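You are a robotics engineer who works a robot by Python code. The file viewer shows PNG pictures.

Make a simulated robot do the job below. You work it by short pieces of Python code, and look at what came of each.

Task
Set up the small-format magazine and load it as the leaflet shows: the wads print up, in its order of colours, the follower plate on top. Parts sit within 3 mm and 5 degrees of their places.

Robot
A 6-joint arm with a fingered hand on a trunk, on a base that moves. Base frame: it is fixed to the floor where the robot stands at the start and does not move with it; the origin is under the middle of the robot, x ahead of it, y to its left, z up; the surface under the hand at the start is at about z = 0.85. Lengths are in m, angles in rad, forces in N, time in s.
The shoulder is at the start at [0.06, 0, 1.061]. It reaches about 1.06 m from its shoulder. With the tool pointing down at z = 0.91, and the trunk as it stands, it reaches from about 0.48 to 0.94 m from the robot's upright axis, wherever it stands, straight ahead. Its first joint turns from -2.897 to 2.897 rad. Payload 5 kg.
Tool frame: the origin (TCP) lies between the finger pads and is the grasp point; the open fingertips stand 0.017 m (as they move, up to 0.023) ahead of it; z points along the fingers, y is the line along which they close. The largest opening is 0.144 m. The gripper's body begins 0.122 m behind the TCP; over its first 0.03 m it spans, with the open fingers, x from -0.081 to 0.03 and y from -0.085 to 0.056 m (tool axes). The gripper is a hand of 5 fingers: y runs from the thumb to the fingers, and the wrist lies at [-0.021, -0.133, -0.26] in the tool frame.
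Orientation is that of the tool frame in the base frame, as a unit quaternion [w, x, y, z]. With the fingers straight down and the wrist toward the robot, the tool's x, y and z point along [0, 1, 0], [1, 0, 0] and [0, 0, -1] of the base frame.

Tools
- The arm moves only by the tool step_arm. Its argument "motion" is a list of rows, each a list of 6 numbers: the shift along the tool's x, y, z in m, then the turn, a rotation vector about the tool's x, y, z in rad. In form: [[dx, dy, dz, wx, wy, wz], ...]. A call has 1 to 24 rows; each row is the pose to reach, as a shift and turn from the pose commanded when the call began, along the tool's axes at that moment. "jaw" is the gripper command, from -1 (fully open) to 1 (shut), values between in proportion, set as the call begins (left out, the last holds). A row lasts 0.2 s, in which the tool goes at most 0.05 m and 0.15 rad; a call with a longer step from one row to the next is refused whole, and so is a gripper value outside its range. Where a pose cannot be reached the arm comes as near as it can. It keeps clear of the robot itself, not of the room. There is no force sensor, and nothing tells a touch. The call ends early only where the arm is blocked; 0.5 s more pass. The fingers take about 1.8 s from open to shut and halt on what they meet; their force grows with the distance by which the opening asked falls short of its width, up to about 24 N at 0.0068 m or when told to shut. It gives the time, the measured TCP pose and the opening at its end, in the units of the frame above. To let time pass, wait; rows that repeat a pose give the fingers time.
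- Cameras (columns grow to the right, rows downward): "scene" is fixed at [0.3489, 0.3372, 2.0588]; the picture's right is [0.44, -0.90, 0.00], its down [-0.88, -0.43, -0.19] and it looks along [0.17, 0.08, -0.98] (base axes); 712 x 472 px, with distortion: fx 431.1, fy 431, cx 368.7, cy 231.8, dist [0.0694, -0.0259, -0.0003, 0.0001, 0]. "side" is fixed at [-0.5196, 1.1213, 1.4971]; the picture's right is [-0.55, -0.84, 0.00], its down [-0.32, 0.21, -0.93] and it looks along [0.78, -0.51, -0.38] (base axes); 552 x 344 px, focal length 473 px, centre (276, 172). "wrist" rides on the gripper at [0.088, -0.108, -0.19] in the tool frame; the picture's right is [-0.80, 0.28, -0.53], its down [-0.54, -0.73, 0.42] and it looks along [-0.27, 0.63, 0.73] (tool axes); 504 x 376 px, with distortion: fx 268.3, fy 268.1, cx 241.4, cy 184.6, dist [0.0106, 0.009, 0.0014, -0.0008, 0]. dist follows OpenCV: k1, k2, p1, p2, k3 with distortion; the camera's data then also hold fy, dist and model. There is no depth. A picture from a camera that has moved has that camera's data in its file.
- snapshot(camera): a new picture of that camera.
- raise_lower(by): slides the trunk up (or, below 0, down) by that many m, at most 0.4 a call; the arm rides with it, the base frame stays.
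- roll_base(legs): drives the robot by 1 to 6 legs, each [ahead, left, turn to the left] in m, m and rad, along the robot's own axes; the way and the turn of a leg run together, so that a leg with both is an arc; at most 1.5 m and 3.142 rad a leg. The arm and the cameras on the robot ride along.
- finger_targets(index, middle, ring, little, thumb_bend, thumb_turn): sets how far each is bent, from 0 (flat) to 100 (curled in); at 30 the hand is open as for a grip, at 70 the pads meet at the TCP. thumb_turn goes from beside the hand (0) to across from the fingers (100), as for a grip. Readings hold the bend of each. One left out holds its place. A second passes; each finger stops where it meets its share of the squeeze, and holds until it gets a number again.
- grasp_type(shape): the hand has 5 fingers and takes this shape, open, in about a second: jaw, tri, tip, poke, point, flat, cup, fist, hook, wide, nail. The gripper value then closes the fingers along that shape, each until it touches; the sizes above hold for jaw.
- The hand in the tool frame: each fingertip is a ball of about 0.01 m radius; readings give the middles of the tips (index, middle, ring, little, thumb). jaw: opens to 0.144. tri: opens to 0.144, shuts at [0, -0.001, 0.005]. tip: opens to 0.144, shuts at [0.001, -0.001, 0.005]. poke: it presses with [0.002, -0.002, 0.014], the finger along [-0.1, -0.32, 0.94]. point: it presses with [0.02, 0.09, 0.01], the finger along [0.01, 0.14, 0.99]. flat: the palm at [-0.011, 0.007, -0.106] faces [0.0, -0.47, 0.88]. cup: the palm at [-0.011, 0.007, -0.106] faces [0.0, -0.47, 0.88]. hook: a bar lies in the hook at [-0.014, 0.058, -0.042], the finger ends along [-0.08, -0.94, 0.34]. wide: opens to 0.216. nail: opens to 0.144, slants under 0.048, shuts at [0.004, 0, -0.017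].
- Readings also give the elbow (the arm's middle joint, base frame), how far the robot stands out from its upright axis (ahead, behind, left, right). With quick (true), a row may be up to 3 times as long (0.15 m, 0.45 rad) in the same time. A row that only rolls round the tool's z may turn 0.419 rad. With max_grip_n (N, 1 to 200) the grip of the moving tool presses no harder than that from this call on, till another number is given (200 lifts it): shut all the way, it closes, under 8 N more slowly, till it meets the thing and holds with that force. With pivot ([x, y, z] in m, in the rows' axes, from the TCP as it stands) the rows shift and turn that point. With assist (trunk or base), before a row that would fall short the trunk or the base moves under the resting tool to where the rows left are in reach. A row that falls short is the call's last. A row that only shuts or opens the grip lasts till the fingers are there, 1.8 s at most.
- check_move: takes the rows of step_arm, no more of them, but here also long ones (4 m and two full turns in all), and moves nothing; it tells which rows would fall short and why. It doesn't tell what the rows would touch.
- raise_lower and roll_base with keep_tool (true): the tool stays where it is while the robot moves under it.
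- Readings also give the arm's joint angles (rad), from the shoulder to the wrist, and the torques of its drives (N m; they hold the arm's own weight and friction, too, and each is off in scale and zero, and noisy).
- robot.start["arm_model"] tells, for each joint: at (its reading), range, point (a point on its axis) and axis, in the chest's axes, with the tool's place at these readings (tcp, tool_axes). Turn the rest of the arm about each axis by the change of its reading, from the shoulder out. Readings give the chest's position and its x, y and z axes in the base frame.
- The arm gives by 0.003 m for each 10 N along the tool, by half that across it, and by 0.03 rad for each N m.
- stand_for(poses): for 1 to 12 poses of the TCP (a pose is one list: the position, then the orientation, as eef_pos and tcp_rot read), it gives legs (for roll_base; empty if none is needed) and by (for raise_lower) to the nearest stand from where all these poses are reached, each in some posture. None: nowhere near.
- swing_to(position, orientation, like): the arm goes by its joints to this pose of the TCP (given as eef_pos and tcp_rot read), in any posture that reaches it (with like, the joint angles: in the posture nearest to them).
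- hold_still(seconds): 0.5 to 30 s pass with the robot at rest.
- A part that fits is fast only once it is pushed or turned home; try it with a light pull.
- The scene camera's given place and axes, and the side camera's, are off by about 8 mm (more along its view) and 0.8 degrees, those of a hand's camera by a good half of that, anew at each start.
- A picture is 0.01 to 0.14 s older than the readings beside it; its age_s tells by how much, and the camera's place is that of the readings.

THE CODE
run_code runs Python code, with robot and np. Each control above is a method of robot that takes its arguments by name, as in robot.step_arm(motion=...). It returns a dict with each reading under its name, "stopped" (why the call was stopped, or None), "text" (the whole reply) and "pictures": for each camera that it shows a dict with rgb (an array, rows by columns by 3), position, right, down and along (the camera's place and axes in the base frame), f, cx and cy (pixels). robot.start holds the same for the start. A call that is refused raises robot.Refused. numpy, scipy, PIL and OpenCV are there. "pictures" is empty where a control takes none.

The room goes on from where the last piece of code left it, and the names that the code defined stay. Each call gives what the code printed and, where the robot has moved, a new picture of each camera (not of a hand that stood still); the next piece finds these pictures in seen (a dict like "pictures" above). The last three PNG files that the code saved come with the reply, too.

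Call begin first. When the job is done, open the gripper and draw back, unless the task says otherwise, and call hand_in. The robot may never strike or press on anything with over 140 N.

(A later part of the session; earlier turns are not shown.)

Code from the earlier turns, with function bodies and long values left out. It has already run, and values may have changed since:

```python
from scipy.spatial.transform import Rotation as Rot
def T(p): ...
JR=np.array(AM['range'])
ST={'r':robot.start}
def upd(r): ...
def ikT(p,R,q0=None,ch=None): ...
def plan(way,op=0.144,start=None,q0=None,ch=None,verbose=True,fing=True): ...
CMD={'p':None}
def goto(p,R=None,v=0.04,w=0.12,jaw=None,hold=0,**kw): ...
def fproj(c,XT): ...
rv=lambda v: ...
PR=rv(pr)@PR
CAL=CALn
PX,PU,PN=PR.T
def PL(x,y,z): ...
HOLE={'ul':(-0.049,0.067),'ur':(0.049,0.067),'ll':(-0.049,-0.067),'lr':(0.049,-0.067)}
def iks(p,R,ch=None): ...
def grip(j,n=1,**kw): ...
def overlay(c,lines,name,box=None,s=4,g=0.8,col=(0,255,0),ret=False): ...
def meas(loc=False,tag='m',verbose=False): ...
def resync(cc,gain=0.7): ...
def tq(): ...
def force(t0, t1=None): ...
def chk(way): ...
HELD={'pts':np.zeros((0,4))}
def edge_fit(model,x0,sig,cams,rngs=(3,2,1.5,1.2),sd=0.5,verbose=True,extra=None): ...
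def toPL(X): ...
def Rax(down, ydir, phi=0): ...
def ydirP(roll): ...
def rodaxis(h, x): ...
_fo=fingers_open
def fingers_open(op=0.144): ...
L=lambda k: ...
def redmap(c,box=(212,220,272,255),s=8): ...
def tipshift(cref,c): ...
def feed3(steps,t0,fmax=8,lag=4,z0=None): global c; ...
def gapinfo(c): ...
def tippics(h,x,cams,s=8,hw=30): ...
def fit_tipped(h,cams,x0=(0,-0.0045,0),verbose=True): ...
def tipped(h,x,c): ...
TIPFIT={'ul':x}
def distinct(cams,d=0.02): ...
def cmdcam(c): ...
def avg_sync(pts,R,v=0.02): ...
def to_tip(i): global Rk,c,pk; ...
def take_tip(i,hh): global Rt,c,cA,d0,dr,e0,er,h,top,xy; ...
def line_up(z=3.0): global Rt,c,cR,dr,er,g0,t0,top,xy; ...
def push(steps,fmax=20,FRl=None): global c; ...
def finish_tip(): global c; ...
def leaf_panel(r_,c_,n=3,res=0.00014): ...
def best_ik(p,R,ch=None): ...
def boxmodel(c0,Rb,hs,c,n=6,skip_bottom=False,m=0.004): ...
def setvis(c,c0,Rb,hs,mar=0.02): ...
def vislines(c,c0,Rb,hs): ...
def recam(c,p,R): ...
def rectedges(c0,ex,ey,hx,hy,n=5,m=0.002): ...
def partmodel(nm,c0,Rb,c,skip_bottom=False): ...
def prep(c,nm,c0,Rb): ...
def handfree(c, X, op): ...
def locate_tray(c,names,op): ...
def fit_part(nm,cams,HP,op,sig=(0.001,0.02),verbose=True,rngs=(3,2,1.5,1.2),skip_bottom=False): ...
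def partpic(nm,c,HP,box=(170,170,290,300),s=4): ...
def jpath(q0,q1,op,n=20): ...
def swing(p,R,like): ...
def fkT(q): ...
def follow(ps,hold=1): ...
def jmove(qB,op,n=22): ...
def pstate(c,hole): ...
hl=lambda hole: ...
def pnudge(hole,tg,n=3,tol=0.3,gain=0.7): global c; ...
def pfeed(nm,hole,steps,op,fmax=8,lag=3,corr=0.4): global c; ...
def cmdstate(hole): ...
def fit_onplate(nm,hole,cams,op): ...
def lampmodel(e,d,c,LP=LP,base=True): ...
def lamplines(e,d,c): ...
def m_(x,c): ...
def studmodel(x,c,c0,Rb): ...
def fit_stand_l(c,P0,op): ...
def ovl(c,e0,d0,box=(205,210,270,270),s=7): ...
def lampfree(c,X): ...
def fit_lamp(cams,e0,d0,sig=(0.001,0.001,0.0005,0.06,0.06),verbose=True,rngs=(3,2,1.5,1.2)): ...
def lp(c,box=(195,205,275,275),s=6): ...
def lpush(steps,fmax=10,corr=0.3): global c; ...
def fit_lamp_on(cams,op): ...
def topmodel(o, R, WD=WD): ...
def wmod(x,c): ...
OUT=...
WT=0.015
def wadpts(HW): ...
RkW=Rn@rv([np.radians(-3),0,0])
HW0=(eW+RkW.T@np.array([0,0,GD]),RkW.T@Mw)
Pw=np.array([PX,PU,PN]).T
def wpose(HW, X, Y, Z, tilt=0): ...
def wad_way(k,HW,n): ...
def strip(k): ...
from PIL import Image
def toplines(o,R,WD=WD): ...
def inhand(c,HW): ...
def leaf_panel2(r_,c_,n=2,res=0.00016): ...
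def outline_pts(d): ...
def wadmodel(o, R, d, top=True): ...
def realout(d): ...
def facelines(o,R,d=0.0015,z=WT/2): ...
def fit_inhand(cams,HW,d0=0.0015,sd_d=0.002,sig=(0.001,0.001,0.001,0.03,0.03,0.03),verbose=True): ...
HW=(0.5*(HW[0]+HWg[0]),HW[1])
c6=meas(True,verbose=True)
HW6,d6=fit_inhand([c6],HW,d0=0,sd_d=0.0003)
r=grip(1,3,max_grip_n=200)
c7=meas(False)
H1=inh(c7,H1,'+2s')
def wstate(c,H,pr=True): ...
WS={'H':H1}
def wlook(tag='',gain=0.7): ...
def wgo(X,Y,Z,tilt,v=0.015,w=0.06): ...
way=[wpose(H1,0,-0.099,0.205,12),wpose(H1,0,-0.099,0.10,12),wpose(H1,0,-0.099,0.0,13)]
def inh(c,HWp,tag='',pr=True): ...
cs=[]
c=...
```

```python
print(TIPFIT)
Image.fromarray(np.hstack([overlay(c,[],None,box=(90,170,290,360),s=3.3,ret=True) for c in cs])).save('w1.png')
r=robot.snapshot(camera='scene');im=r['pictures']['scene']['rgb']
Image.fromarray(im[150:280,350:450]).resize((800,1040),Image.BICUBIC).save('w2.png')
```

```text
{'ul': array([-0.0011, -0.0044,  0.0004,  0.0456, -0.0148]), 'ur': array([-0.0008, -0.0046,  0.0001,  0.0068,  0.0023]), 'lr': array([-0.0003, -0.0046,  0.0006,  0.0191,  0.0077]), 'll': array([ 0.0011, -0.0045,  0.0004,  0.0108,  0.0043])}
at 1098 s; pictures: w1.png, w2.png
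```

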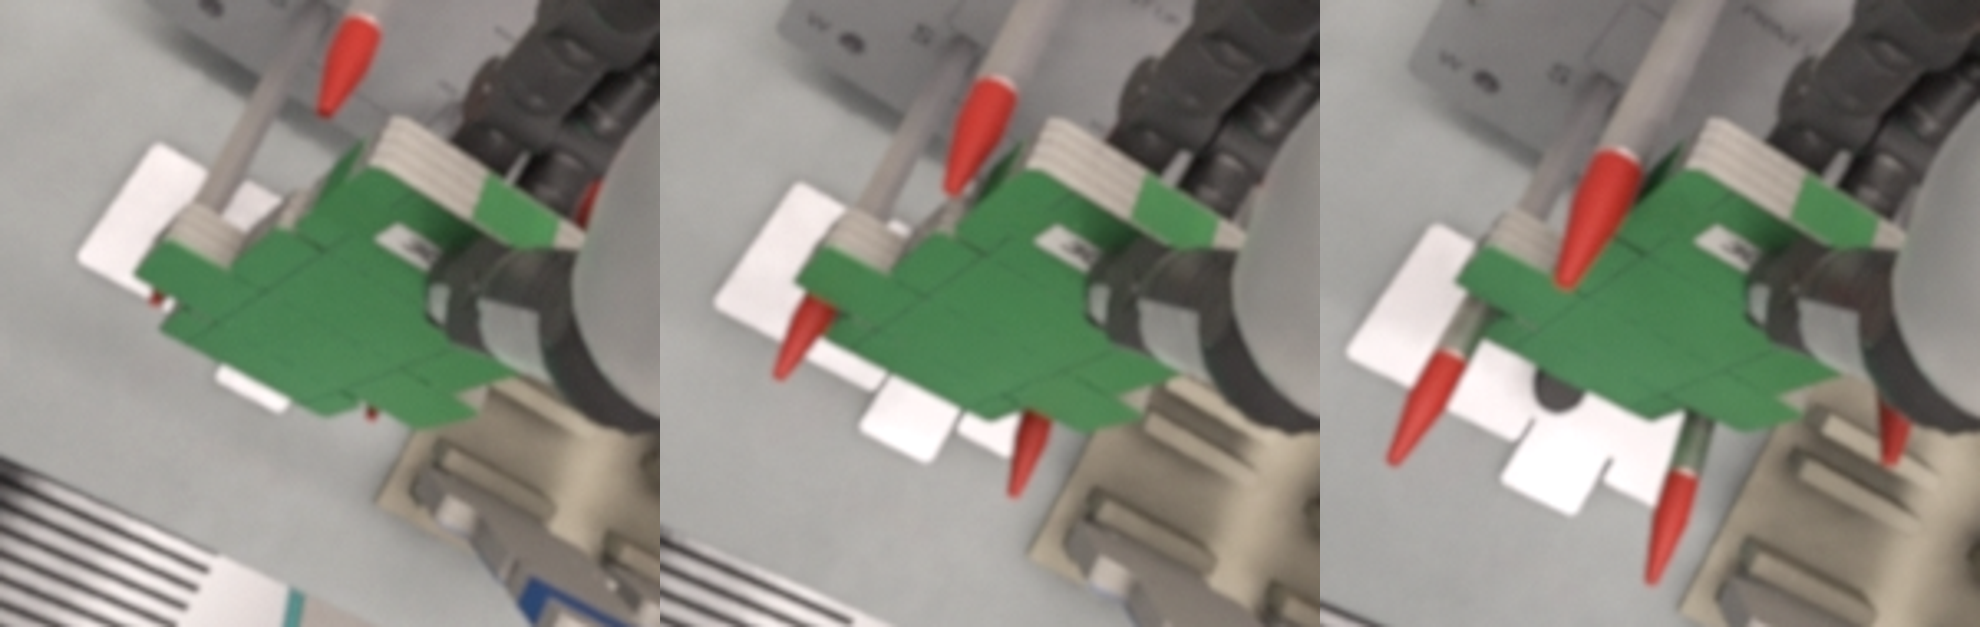

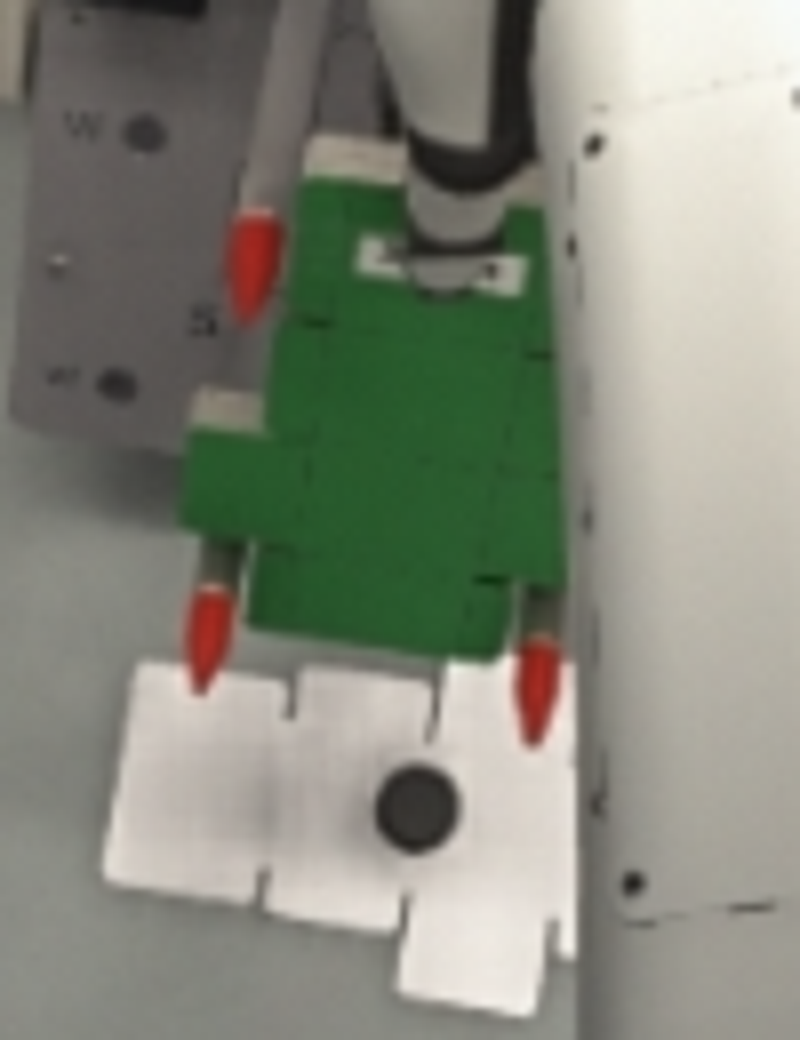

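```python
cs=[]
for Z_ in (0.06,0.03,0.010,0.003):
    wgo(0,-0.0992,Z_,13,v=0.008);c,s=wlook();cs.append(c)
    if abs(s[0][2]-Z_*1000)>5:break
print(ST['r']['fingertips'],ST['r']['bend'])
p_,R_=c['tp'],c['tR']
print('fingers Z',np.round([toPL(p_+R_@f[:3])*1000-[0,0,f[3]*1000] for f in fingers_open(0.012)[:9]],1))
overlay(c,facelines(*inhand(c,WS['H']),0)+[np.array([PL(x,y,0) for x,y in OUT])],'w1.png',box=(70,130,300,360),s=4)
r=robot.snapshot(camera='side');im=r['pictures']['side']['rgb']
Image.fromarray(im[40:200,190:330]).resize((980,1120),Image.BICUBIC).save('w2.png')
```

```text
in hand: o [ 0.3 -1.4 -9.5] rot [ 2.54 -0.86  0.74] | bottom [  1.1 -98.9  59.9] top [  0.8  96.4 105.2] tilt 13.1 roll 0.6 yaw -0.03
 in hand: o [ 0.2 -1.4 -9.3] rot [ 2.48 -0.92  0.72] | bottom [  -0.1 -100.4   30.6] top [-0.1 95.  75.3] tilt 12.9 roll -0.0 yaw 0.02
 in hand: o [ 0.3 -1.4 -9.5] rot [ 2.57 -0.88  0.75] | bottom [ -0.6 -98.7  10.2] top [-0.7 96.8 54.9] tilt 12.9 roll -0.1 yaw 0.06
 in hand: o [ 0.1 -1.4 -9.5] rot [2.39 0.94 0.08] | bottom [ -2.3 -99.6   3.8] top [-0.1 95.9 47.9] tilt 12.7 roll -2.0 yaw -0.20
[[0.0133, 0.0138, 0.0058], [-0.013, 0.0125, 0.0058], [-0.0352, -0.0059, -0.0933], [-0.0534, -0.0081, -0.1003], [-0.0003, -0.0168, 0.0035]] [68.0, 68.0, 100.0, 100.0, 67.0, 100.0]
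fingers Z [[-12.2  84.3  24.7]
 [ 11.8  84.1  24.2]
 [  0.4  77.8  54.8]
 [-12.2 104.2  14.1]
 [ 11.8 104.   13.6]
 [-11.1 139.    3.8]
 [ 12.9 138.8   3.4]
 [ -9.6 171.7  13.2]
 [ 13.4 171.5  12.8]]
at 1102 s; pictures: scene, wrist, side, w1.png, w2.png
```

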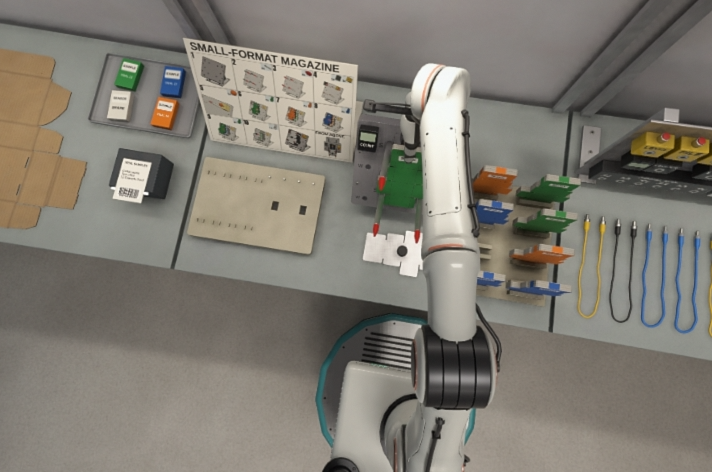

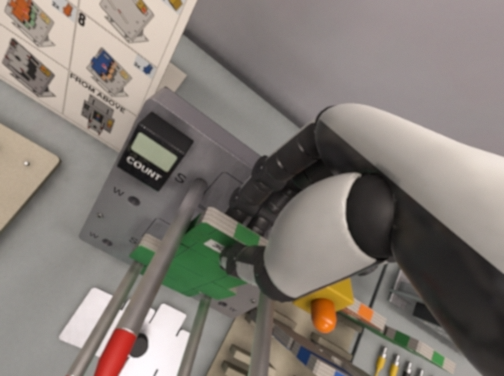

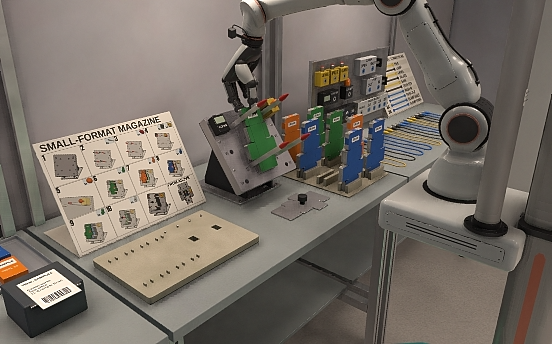

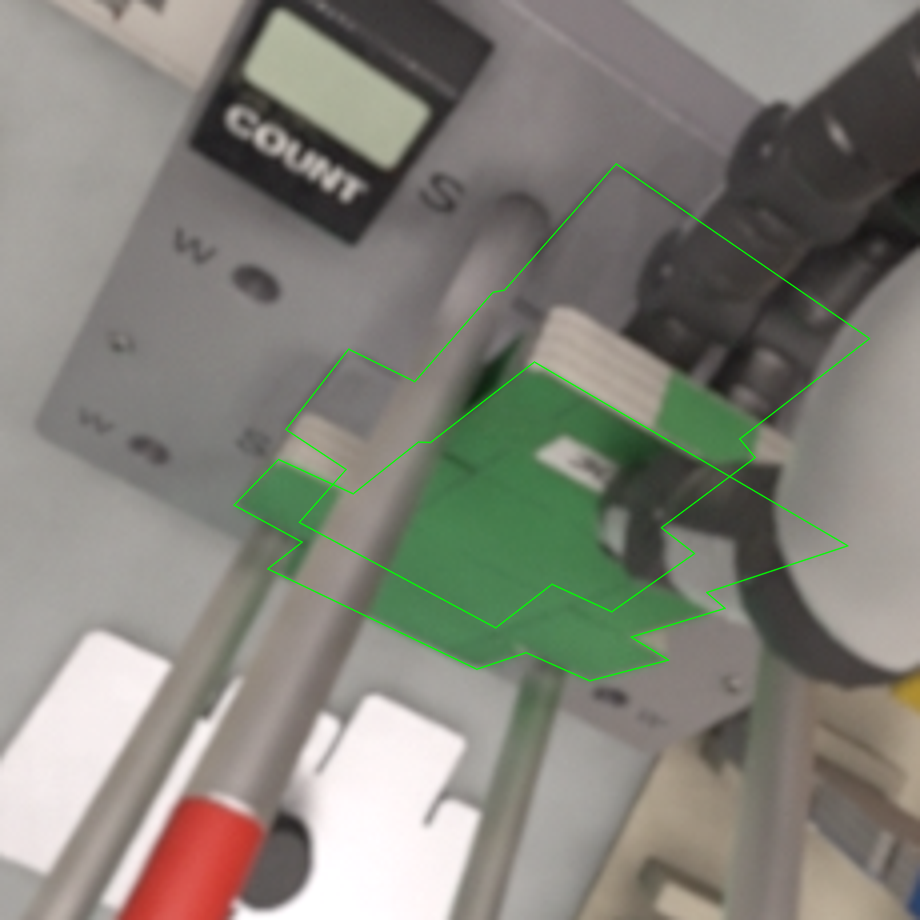

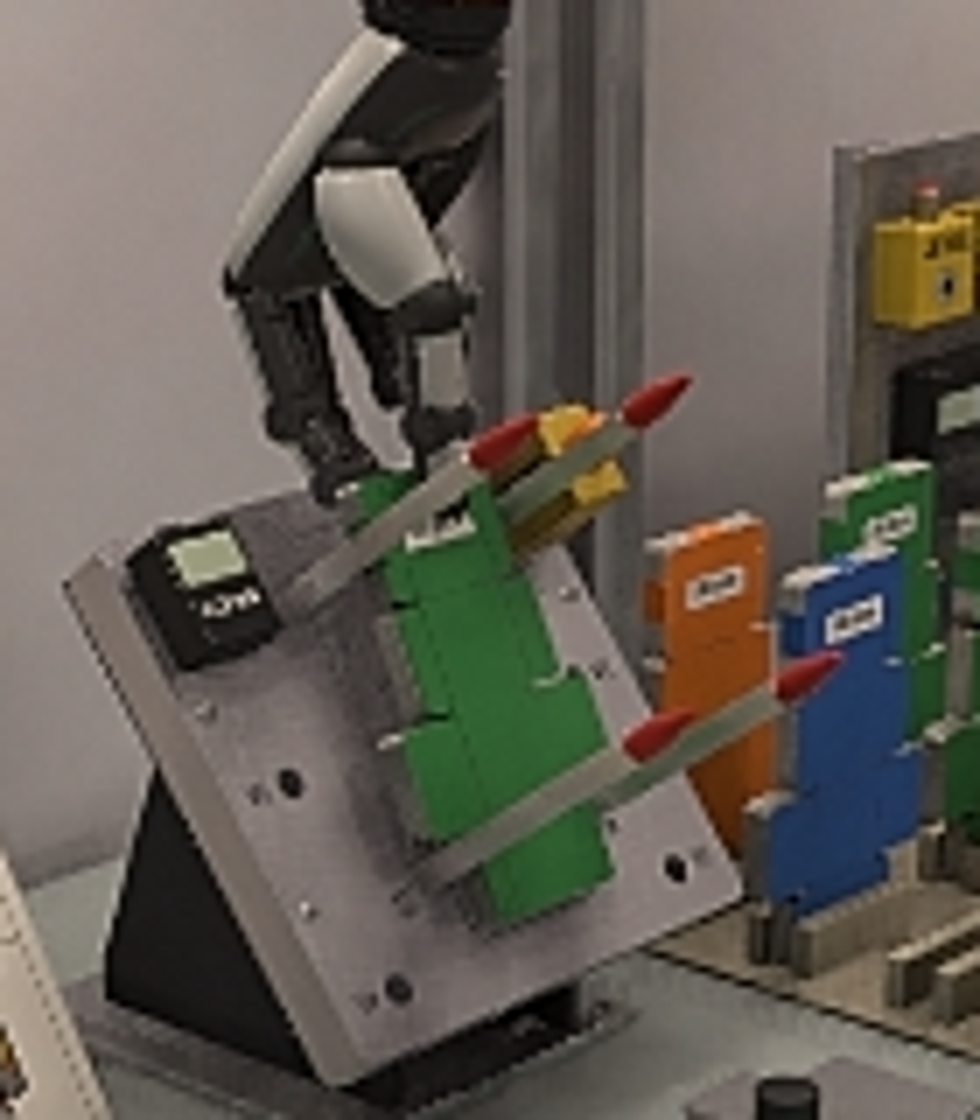

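```python
def rodfree(c,X,m=0.0095):
    cp=T(c['position']);ok=np.ones(len(X),bool)
    v=X-cp;L=np.linalg.norm(v,axis=1);v=v/L[:,None]
    for h in HOLE:
        e,d=rodaxis(h,TIPFIT[h][:3]);S=e+d*np.linspace(0.03,0.21,46)[:,None]
        w=S[None]-cp;t=(w*v[:,None]).sum(2);dist=np.linalg.norm(w-t[...,None]*v[:,None],axis=2)
        ok&=~((dist<m)&(t<L[:,None]-0.004)).any(1)
    return ok
def fit_inhand(cams,HW,d0=0.0015,sd_d=0.002,sig=(0.001,0.001,0.001,0.03,0.03,0.03),verbose=True):
    def HWx(x): return HW[0]+HW[1]@x[:3],HW[1]@rv(x[3:6])
    keepm={}
    for c in cams:
        X,_=wadmodel(*inhand(c,HW),d0);u=fproj(c,X)
        m=~((u[:,0]>216)&(u[:,1]>243)&(u[:,1]<278+(u[:,0]-222)*0.55))&(u[:,0]<258)&rodfree(c,X)
        keepm[id(c)]=m;c['mask']=False;c['thr']=0.006
    def model(x,c):
        X,Tn=wadmodel(*inhand(c,HWx(x)),x[6]);m=keepm[id(c)];return X[m],Tn[m]
    x=edge_fit(model,np.r_[np.zeros(6),d0],list(sig)+[sd_d],cams,rngs=(3,2,1.5,1.2),verbose=verbose)
    return HWx(x),x[6]
c,s=wlook(gain=0.3);c,s=wlook(gain=0.3)
t0=tq()
wgo(0,-0.0992,0.001,12.5,v=0.004);c,s=wlook(gain=0.5);print(force(t0)@PR)
wgo(0,-0.0992,-0.001,12,v=0.004);c,s=wlook(gain=0.5);print(force(t0)@PR)
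print(ST['r']['fingertips'],ST['r']['bend'])
```

```text
in hand: o [ 0.1 -1.4 -9.5] rot [2.36 1.05 0.05] | bottom [ -2.4 -99.6   4.1] top [ 0.  96.  48.1] tilt 12.7 roll -2.1 yaw -0.24
 in hand: o [ 0.1 -1.4 -9.5] rot [2.39 1.04 0.02] | bottom [ -2.5 -99.7   3.9] top [ 0.  95.9 48. ] tilt 12.7 roll -2.1 yaw -0.27
 in hand: o [-0.  -1.4 -9.5] rot [ 2.34  1.41 -0.51] | bottom [ -2.2 -98.6   0.5] top [ 0.7 97.1 44.1] tilt 12.5 roll -0.3 yaw -0.80
[ 0.7383 -0.2704  1.0116]
 in hand: o [-0.1 -2.  -9.4] rot [ 2.34  0.09 -0.68] | bottom [ -0.3 -98.2  -0.3] top [ 0.2 97.6 42.6] tilt 12.3 roll 1.3 yaw -0.43
[1.4457 1.5385 8.3415]
[[0.0133, 0.0116, 0.0056], [-0.0132, 0.012, 0.0056], [-0.0352, -0.0059, -0.0933], [-0.0534, -0.0081, -0.1003], [-0.0002, -0.018, 0.0042]] [69.0, 69.0, 100.0, 100.0, 66.0, 100.0]
at 1103 s; pictures: scene, wrist, side
```

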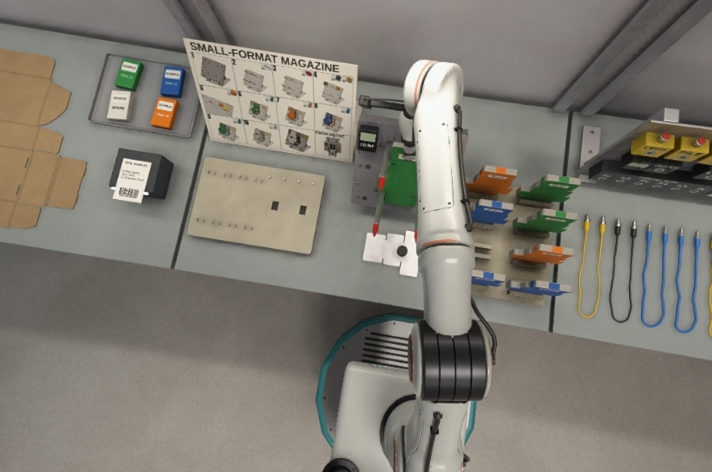

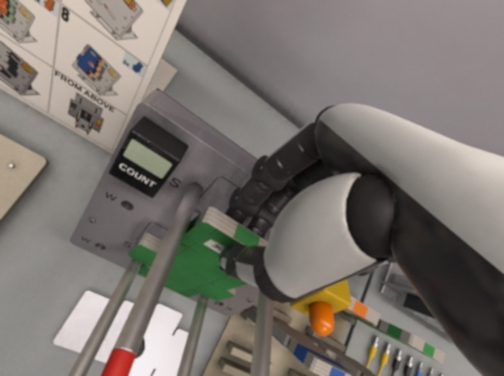

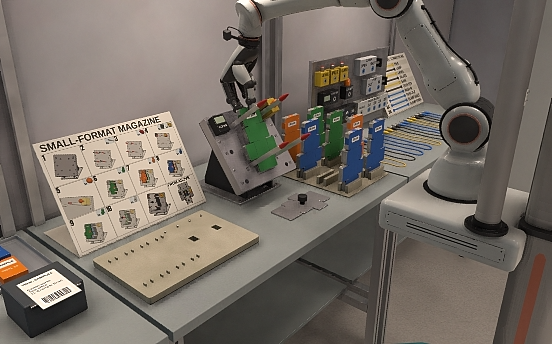

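```python
r=upd(robot.finger_targets(thumb_bend=59))
print(r['fingertips'],r['bend'],r['opening'])
c=meas(True);Hx,_=fit_inhand([c],WS['H'],d0=-0.0002,sd_d=0.0002,sig=(0.002,0.003,0.002,0.05,0.02,0.02));wstate(c,Hx)
tips=np.array(r['fingertips']);print(np.round([toPL(c['tp']+c['tR']@t)*1000 for t in tips],1))
overlay(c,facelines(*inhand(c,Hx),0),'w1.png',box=(70,130,300,360),s=4)
```

```text
[[0.0133, 0.0116, 0.0056], [-0.0128, 0.0109, 0.0064], [-0.0352, -0.0059, -0.0933], [-0.0508, -0.0085, -0.1009], [-0.0006, -0.0307, 0.0042]] [69.0, 69.0, 100.0, 100.0, 60.0, 100.0] 0.0301
fit [ -1.61   0.02  -0.75 -10.82  15.92   4.73  -0.2 ] sd [0.65 1.49 0.86 3.16 5.01 3.51 0.19] n [27] rms 0.35
bottom [ -0.5 -98.4   0.9] top [-1.3 98.  41. ] tilt 11.6 roll 0.4 yaw 0.18
[[-12.7  84.7  32.3]
 [ 13.3  83.9  33.4]
 [ 34.2 177.5  72.5]
 [ 49.6 184.4  77.1]
 [  0.2  76.7  74.1]]
at 1105 s; pictures: scene, wrist, side, w1.png
```

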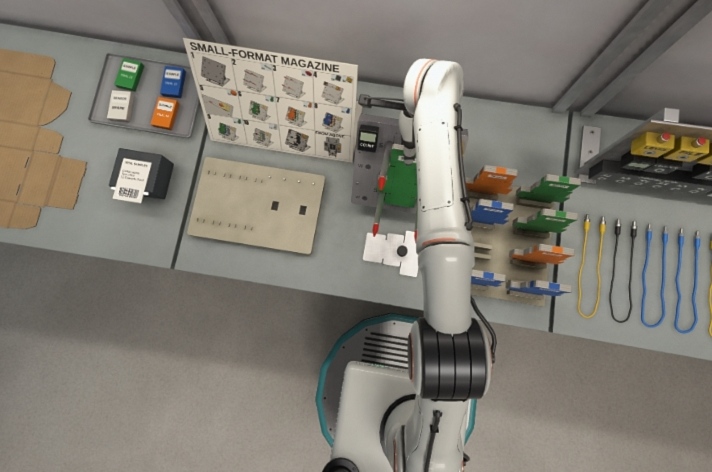

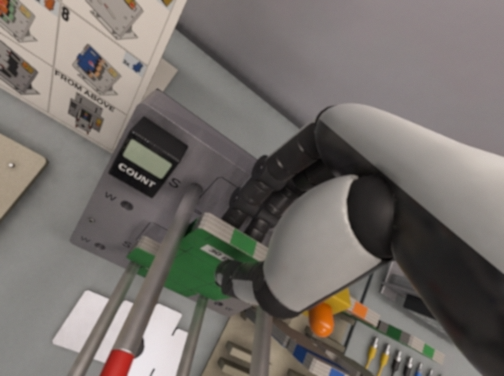

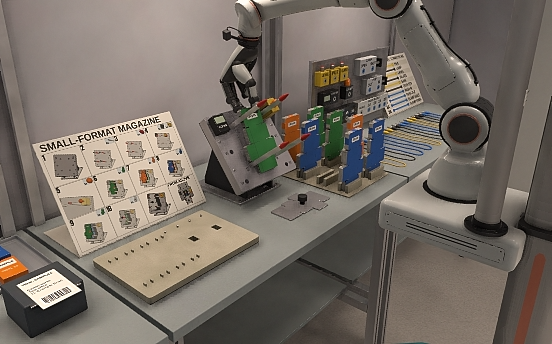

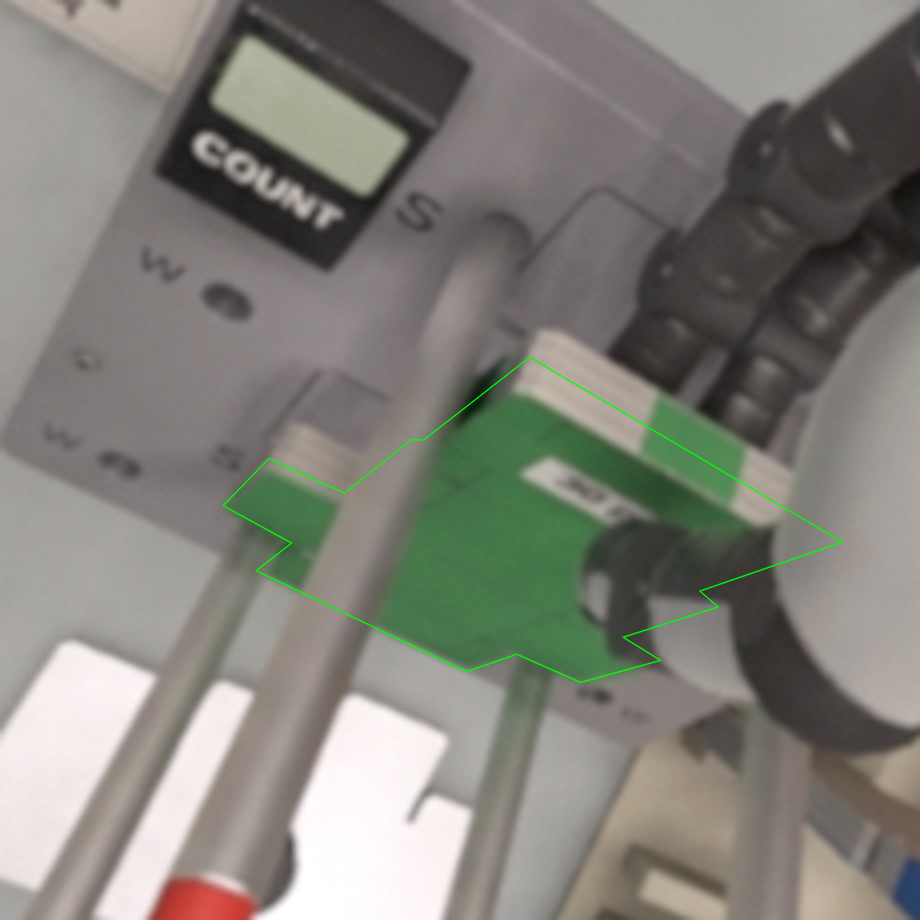

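```python
HELD['pts']=np.zeros((0,4))
def ballpose(Y,Z,R,ft): return PL(0,Y,Z)-R@ft,R
def release_way(zs,rot=20,zb=0.0195):
    tips=np.array(ST['r']['fingertips']);ft=(tips[0]+tips[1])/2;ft[0]=0
    b=toPL(CMD['p']+CMD['R']@ft);R2=rv(PX*np.radians(rot))@CMD['R']
    f=lambda Y,Z,R:(PL(b[0],Y,Z)-R@ft,R)
    return b,[f(b[1]+0.001,zs+zb,R2),f(0.097,zs+zb-0.003,R2),f(0.112,zs+zb-0.003,R2),f(0.135,zs+0.03,R2),f(0.15,zs+0.08,R2)]
r=upd(robot.finger_targets(thumb_bend=50));print(r['fingertips'],r['bend'])
b,way=release_way(0);print(b)
_fo_old=fingers_open
def fingers_now():
    tips=np.array(ST['r']['fingertips']);Ff=_fo(2*((tips[0,1]+tips[1,1])/2-0.01));Ft=_fo(2*(-tips[4,1]-0.01));Ff[[2,9,10,11,12]]=Ft[[2,9,10,11,12]];return Ff
def plan_now(way):
    global fingers_open
    Fn=fingers_now();old=fingers_open;fingers_open=lambda op:Fn
    try: return plan(way,op=0.03)
    finally: fingers_open=old
plan_now(way);print(chk(way))
```

```text
[[0.0133, 0.0116, 0.0056], [-0.0128, 0.0109, 0.0064], [-0.0352, -0.0059, -0.0933], [-0.0508, -0.0085, -0.1009], [-0.0038, -0.0474, 0.0043]] [69.0, 69.0, 100.0, 100.0, 60.0, 100.0]
[0.0004 0.0835 0.033 ]
ik 0.0000 dq 0.11 [-0.19  0.3   0.    1.67 -0.4   0.74  0.16] {'plate': (0.005, 14), 'rod_ur': (0.021, 12), 'rod_ul': (0.021, 11), 'counter': (0.056, 14), 'sensor': (0.039, 27), 'lamp': (0.051, 27)}
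ik 0.0000 dq 0.05 [-0.19  0.32  0.    1.62 -0.4   0.77  0.13] {'plate': (0.003, 14), 'rod_ur': (0.027, 12), 'rod_ul': (0.027, 20), 'counter': (0.057, 11), 'sensor': (0.049, 27)}
ik 0.0000 dq 0.05 [-0.18  0.34  0.    1.57 -0.4   0.81  0.11] {'plate': (0.006, 11), 'rod_ur': (0.032, 13), 'rod_ul': (0.03, 13), 'counter': (0.057, 11)}
ik 0.0000 dq 0.04 [-0.18  0.33  0.    1.51 -0.41  0.89  0.07] {'plate': (0.014, 11), 'rod_ur': (0.035, 13), 'rod_ul': (0.033, 13), 'counter': (0.059, 11)}
ik 0.0000 dq 0.04 [-0.19  0.23  0.    1.55 -0.43  0.97  0.04] {'plate': (0.042, 11), 'rod_ur': (0.044, 13), 'rod_ul': (0.043, 13)}
every row is in reach
fingertips at the last pose, as now bent (base frame): [[0.725, 0.433, 1.189], [0.731, 0.407, 1.189], [0.728, 0.385, 1.289], [0.731, 0.369, 1.298], [0.673, 0.401, 1.196]]
at 1106 s; pictures: scene, wrist, side
```

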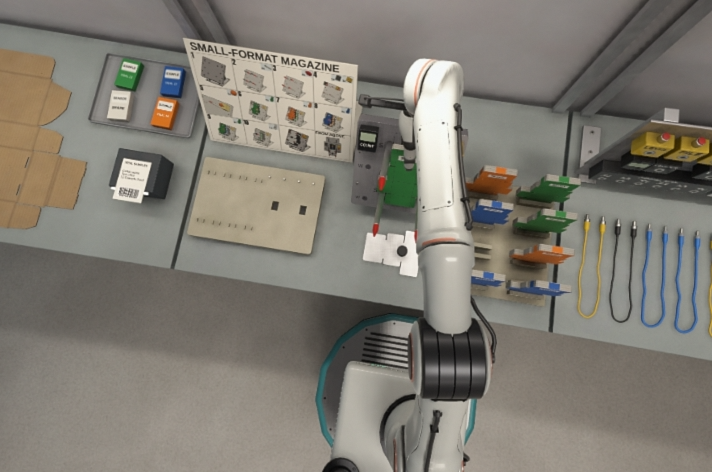

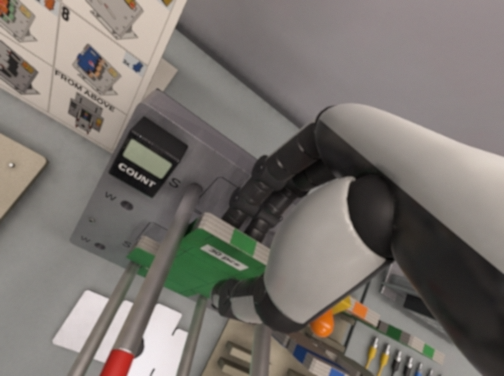

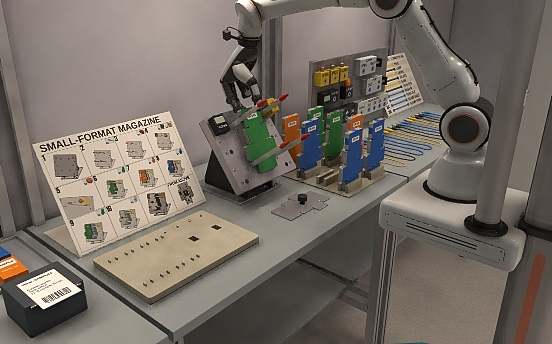

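```python
cs=[]
goto(*way[0],v=0.004,w=0.04,hold=1);cs.append(meas(True))
goto(*way[1],v=0.003,hold=1);cs.append(meas(True))
goto(*way[2],v=0.002,hold=1);cs.append(meas(True))
goto(*way[3],v=0.01);goto(*way[4],v=0.02,hold=1);cs.append(meas(True))
def platel(z,X=0,Y=0): return [np.array([PL(x+X,y+Y,z) for x,y in OUT])]
ims=[overlay(c,platel(WT),None,box=(60,130,300,370),s=3,ret=True) for c in cs]
Image.fromarray(np.vstack([np.hstack(ims[:2]),np.hstack(ims[2:])])).save('w1.png')
r=robot.snapshot(camera='side');im=r['pictures']['side']['rgb']
Image.fromarray(im[80:200,190:330]).resize((980,840),Image.BICUBIC).save('w2.png')
```

```text
at 1113 s; pictures: scene, wrist, side, w1.png, w2.png
```

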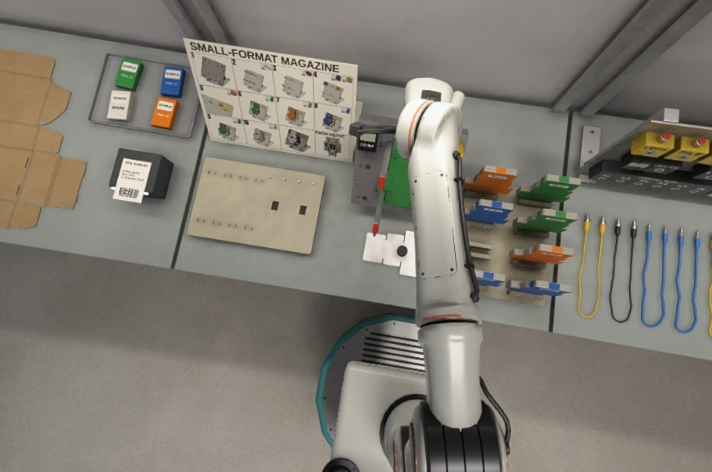

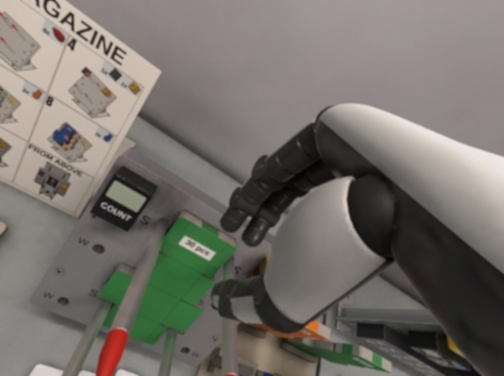

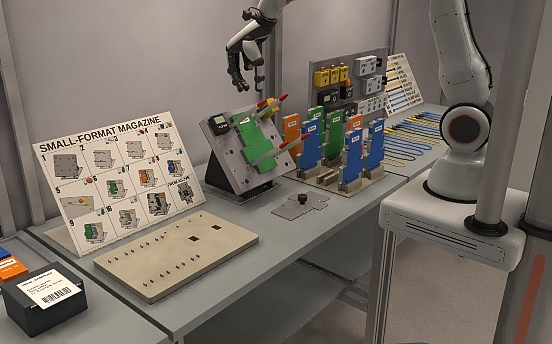

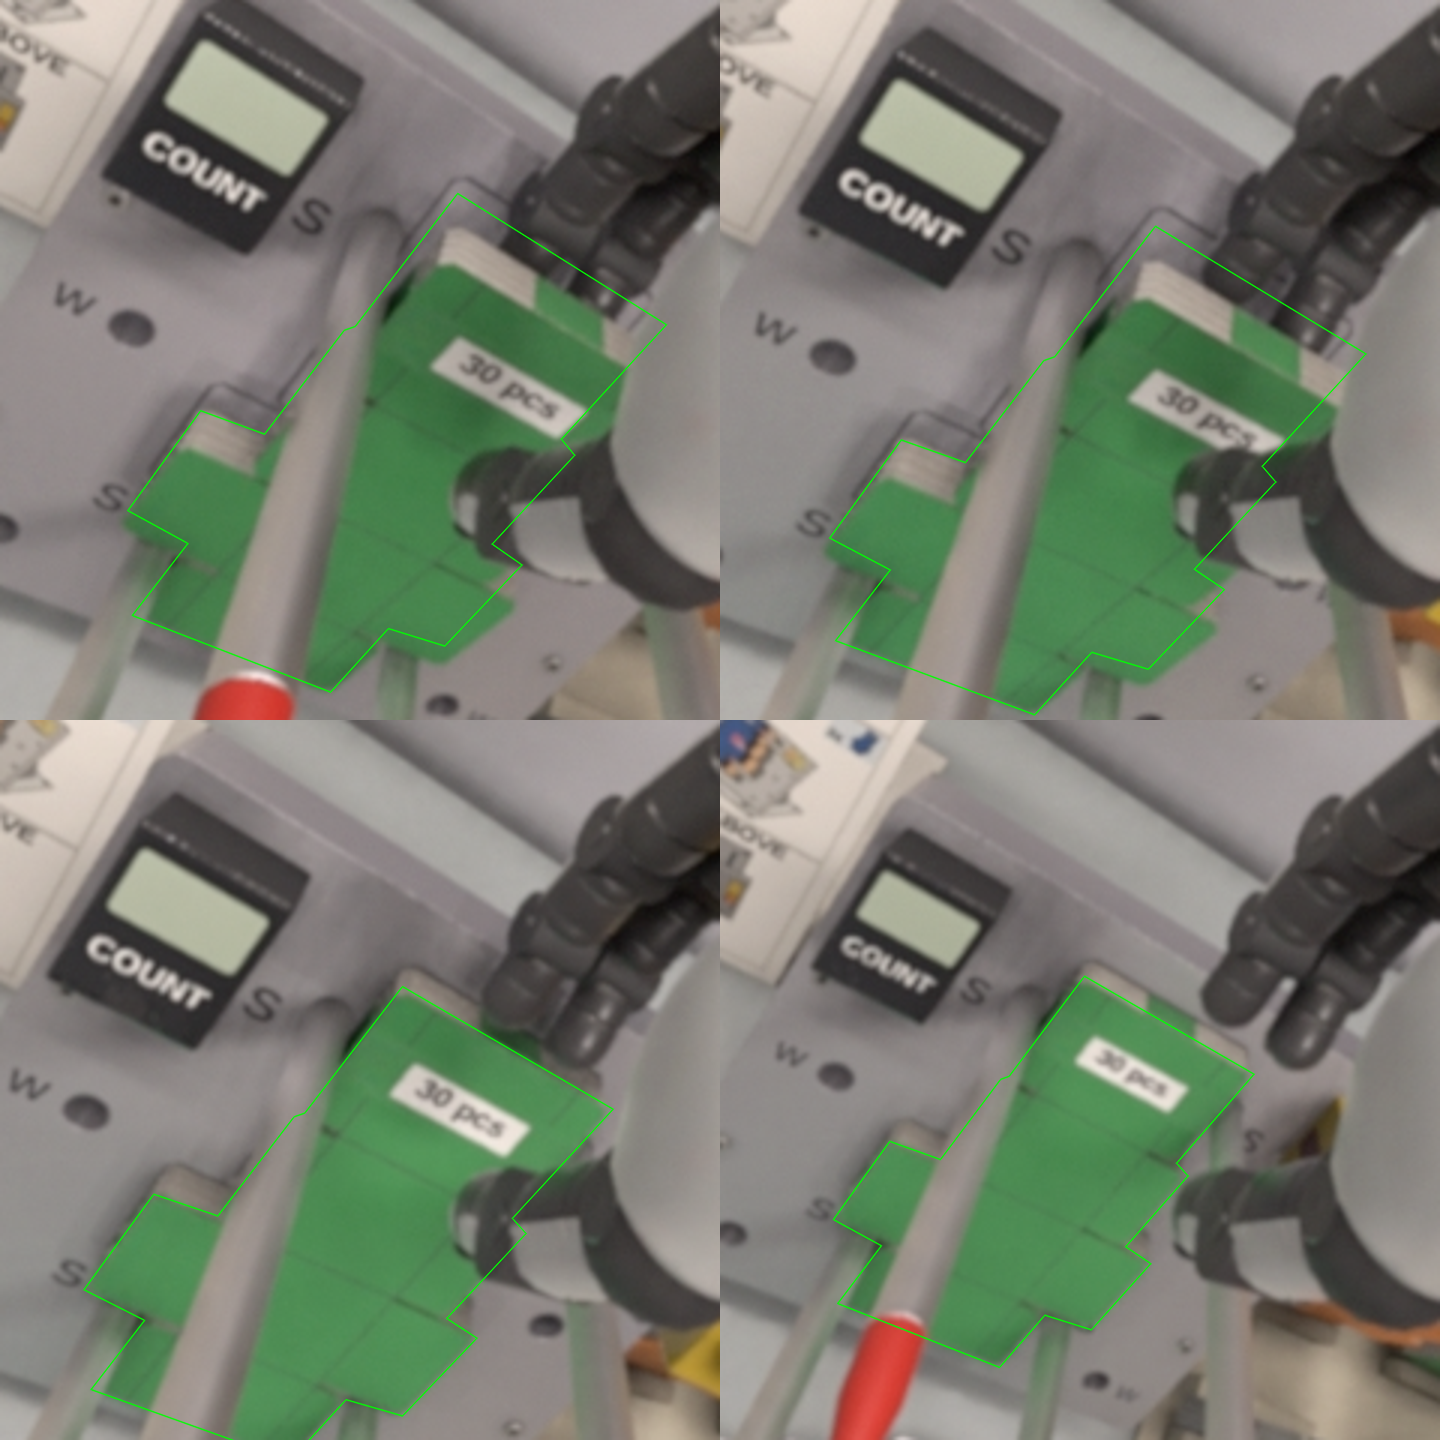

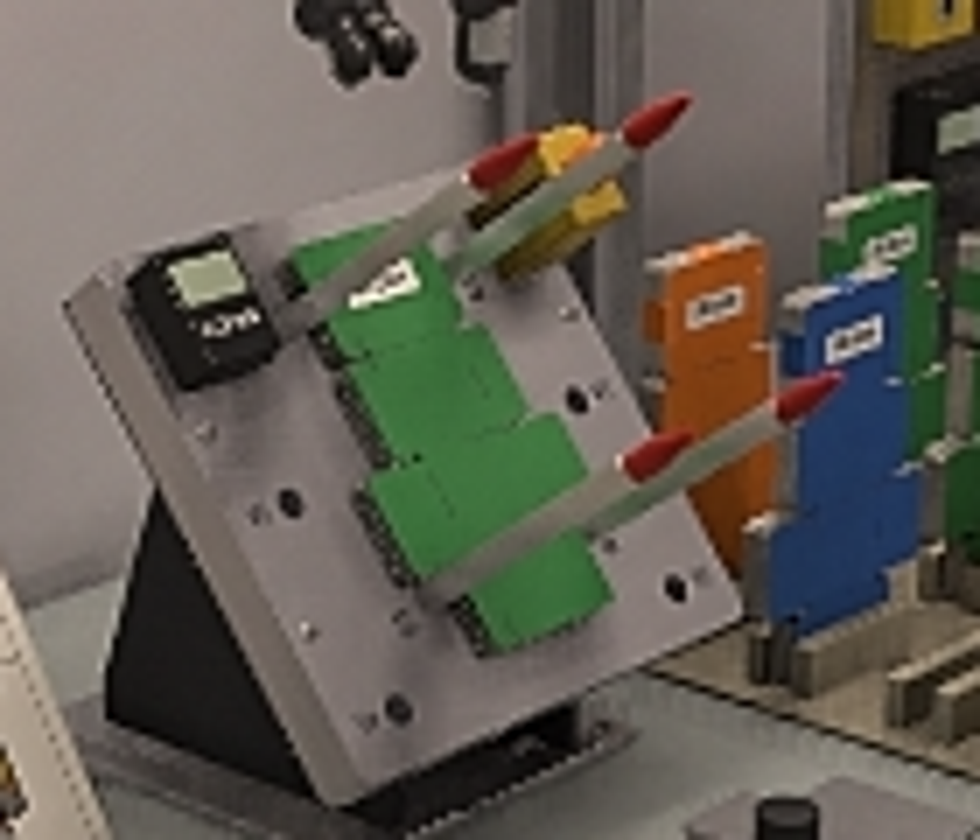

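```python
def placed_pose(n,x):
    R=Pw@rv(x[3:6]);ctr=PL(x[0],x[1],WT*(n+0.5)+x[2]);return ctr+R@[0,0.097,0],R
def fit_placed(n,cams,x0=None,sig=(0.003,0.003,0.002,0.02,0.02,0.02),verbose=True):
    x0=np.zeros(6) if x0 is None else x0
    keepm={}
    for c in cams:
        X,_=wadmodel(*placed_pose(n,x0),0,top=False);u=fproj(c,X)
        m=rodfree(c,X)&(u[:,0]>4)&(u[:,1]>4)&(u[:,0]<500)&(u[:,1]<372)
        if 'tips' in c:
            op=c['tips'][0][1]-c['tips'][4][1]-0.02
            Ff=_fo(2*((c['tips'][0][1]+c['tips'][1][1])/2-0.01));Ft=_fo(2*(-c['tips'][4][1]-0.01));Ff[[2,9,10,11,12]]=Ft[[2,9,10,11,12]]
            Xt=(X-c['tp'])@c['tR'];v=Xt-CAL['p'];L=np.linalg.norm(v,axis=1,keepdims=True);v=v/L
            w=Ff[None,:,:3]-CAL['p'];t=(w*v[:,None]).sum(2);d=np.linalg.norm(w-t[...,None]*v[:,None],axis=2)
            m&=~((d<Ff[None,:,3]+0.005)&(t<L+0.004)).any(1)&(u[:,0]<262)
        keepm[id(c)]=m;c['mask']=False;c['thr']=0.006
    def model(x,c):
        X,Tn=wadmodel(*placed_pose(n,x),-0.0002,top=False);m=keepm[id(c)];return X[m],Tn[m]
    x=edge_fit(model,x0,sig,cams,rngs=(3,2,1.5,1.2),verbose=verbose)
    print('wad',n,'offset mm',np.round(x[:3]*1000,1),'deg',np.round(np.degrees(x[3:]),2));return x
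way2=[(CMD['p']+PR@[0,0.0,0.08],RkW),(CMD['p']+PR@[0.06,-0.03,0.16],RkW)]
plan_now(way2);print(chk(way2))
goto(*way2[0],v=0.03,hold=1);cs.append(meas(True))
goto(*way2[1],v=0.03,hold=1);cs.append(meas(True))
PLACED={0:fit_placed(0,cs[2:])}
ims=[overlay(c,facelines(*placed_pose(0,PLACED[0]),0),None,box=(20,100,300,376),s=3,ret=True) for c in cs[4:]]
Image.fromarray(np.hstack(ims)).save('w1.png')
```

```text
ik 0.0000 dq 0.06 [-0.23 -0.06  0.    1.8  -0.44  0.84  0.12] {'rod_ur': (0.048, 13), 'rod_ul': (0.048, 13)}
ik 0.0000 dq 0.04 [-0.11 -0.32  0.    1.98 -0.34  0.91 -0.09] {'rod_ur': (0.05, 13)}
every row is in reach
fingertips at the last pose, as now bent (base frame): [[0.604, 0.333, 1.265], [0.611, 0.309, 1.265], [0.596, 0.281, 1.363], [0.598, 0.265, 1.371], [0.552, 0.3, 1.264]]
fit [ 0.18 -1.49 -1.29  3.84 -6.57  0.8 ] sd [0.12 0.25 0.31 2.1  3.07 1.47] n [28, 38, 41, 45] rms 0.28
wad 0 offset mm [ 0.2 -1.5 -1.3] deg [ 0.22 -0.38  0.05]
at 1116 s; pictures: scene, wrist, side, w1.png
```

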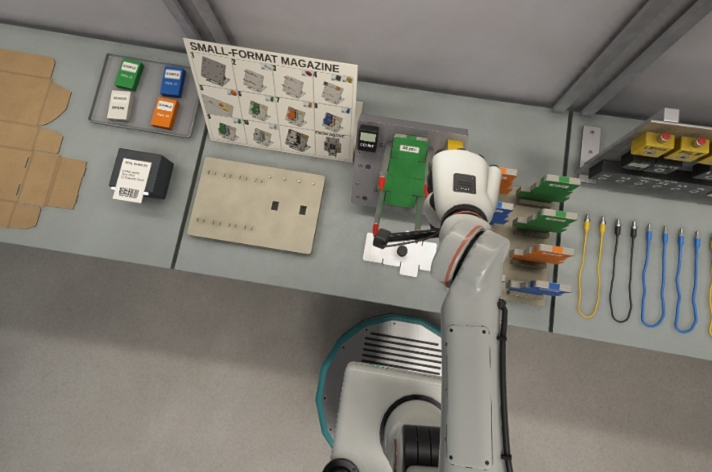

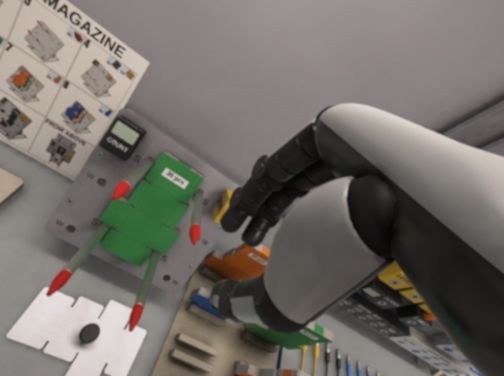

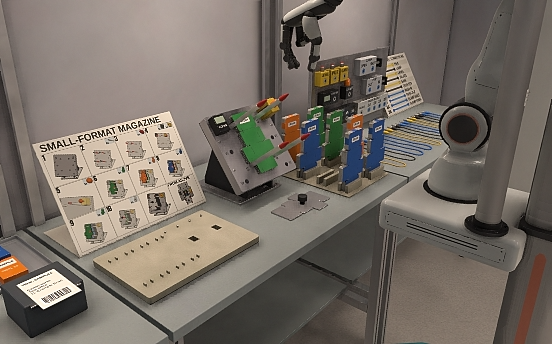

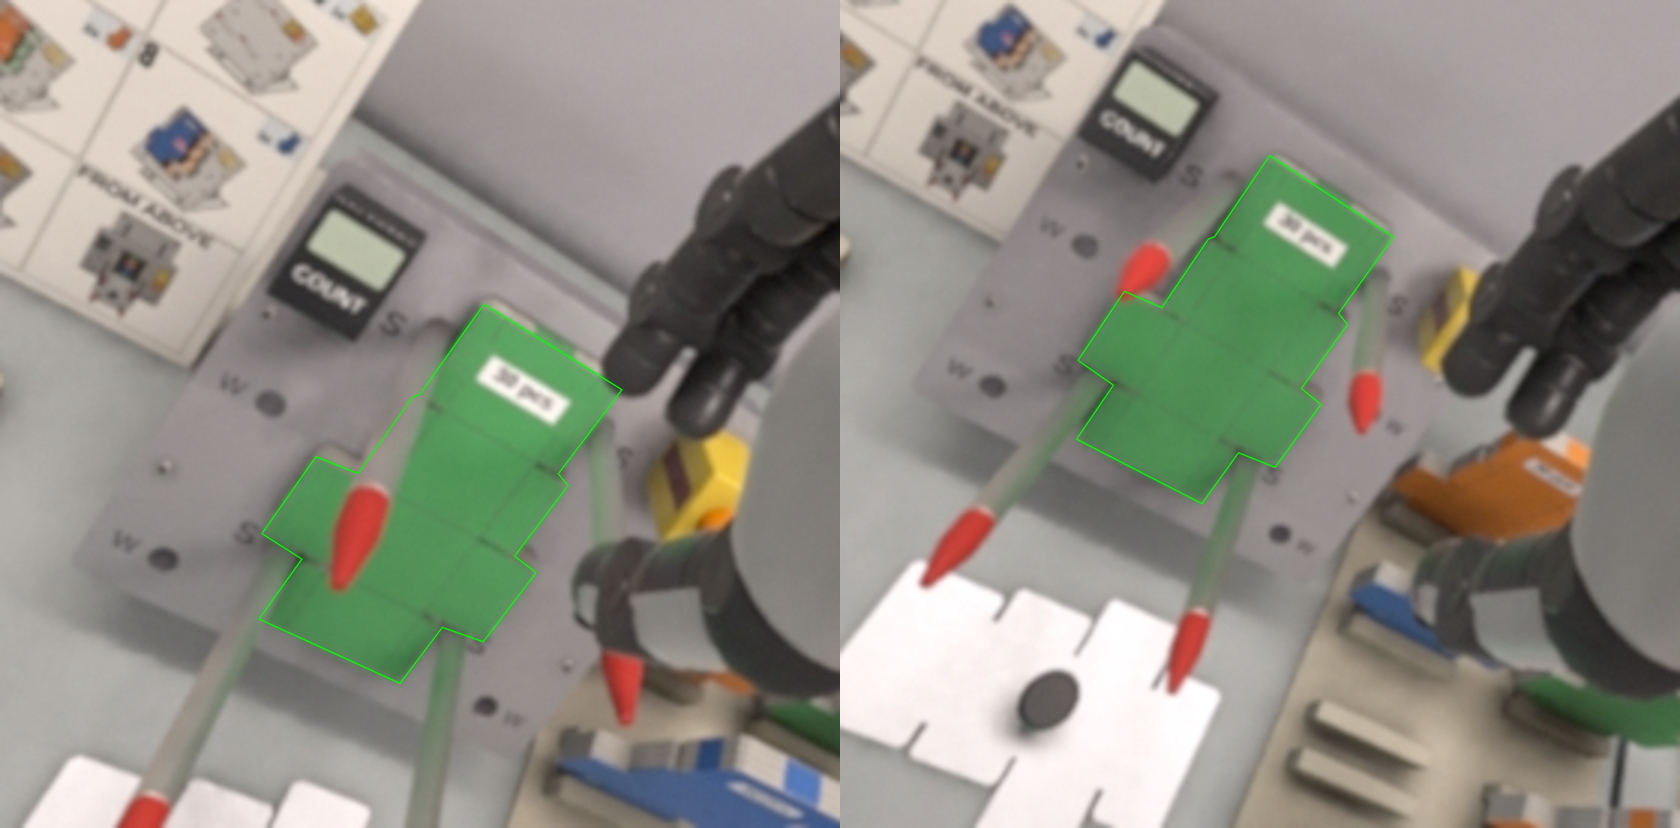

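```python
for h in ('ul','ur'):
  for roll in (0,15,30,-15):
    R=Rax(-PN,ydirP(roll),0);p=PL(*HOLE[h],0.168)
    q,e=ikT(p,R,np.array(ST['r']['joint angles']))
    print(h,roll,np.round(q,2),round(e,4),[np.round(x,2) for x in iks(p,R)])
print(JR)
```

```text
ul 0 [-0.56 -0.14  0.    2.57 -2.78  1.18  2.42] 0.0381 []
ul 15 [-0.66 -0.08  0.    2.56 -2.55  1.31  2.46] 0.0 [array([-0.66, -0.08,  0.  ,  2.56, -2.55,  1.31,  2.46]), array([-0.66, -0.08,  0.  ,  2.56,  1.32, -1.31,  0.05])]
ul 30 [-0.74 -0.03  0.    2.48 -2.34  1.4   2.52] 0.0 [array([-0.74, -0.03,  0.  ,  2.48, -2.34,  1.4 ,  2.52]), array([-0.74, -0.03,  0.  ,  2.48,  1.6 , -1.4 ,  0.17])]
ul -15 [-0.44 -0.2   0.    2.57 -2.86  1.02  2.44] 0.0804 []
ur 0 [-0.2  -0.3   0.    2.57  0.54 -1.02  0.1 ] 0.1316 []
ur 15 [-0.34 -0.25  0.    2.57 -2.82  1.12  2.66] 0.1047 []
ur 30 [-0.46 -0.19  0.    2.57 -2.53  1.2   2.67] 0.0561 []
ur -15 [-0.05 -0.32  0.    2.57  0.12 -0.95  0.14] 0.1218 []
[[-2.8623  2.8623]
 [-1.4661  2.0595]
 [ 0.      0.    ]
 [ 0.0349  2.5656]
 [-2.8623  2.8623]
 [-2.8623  2.8623]
 [-3.002   3.002 ]]
at 1116 s; pictures: none, as the robot has not moved
```

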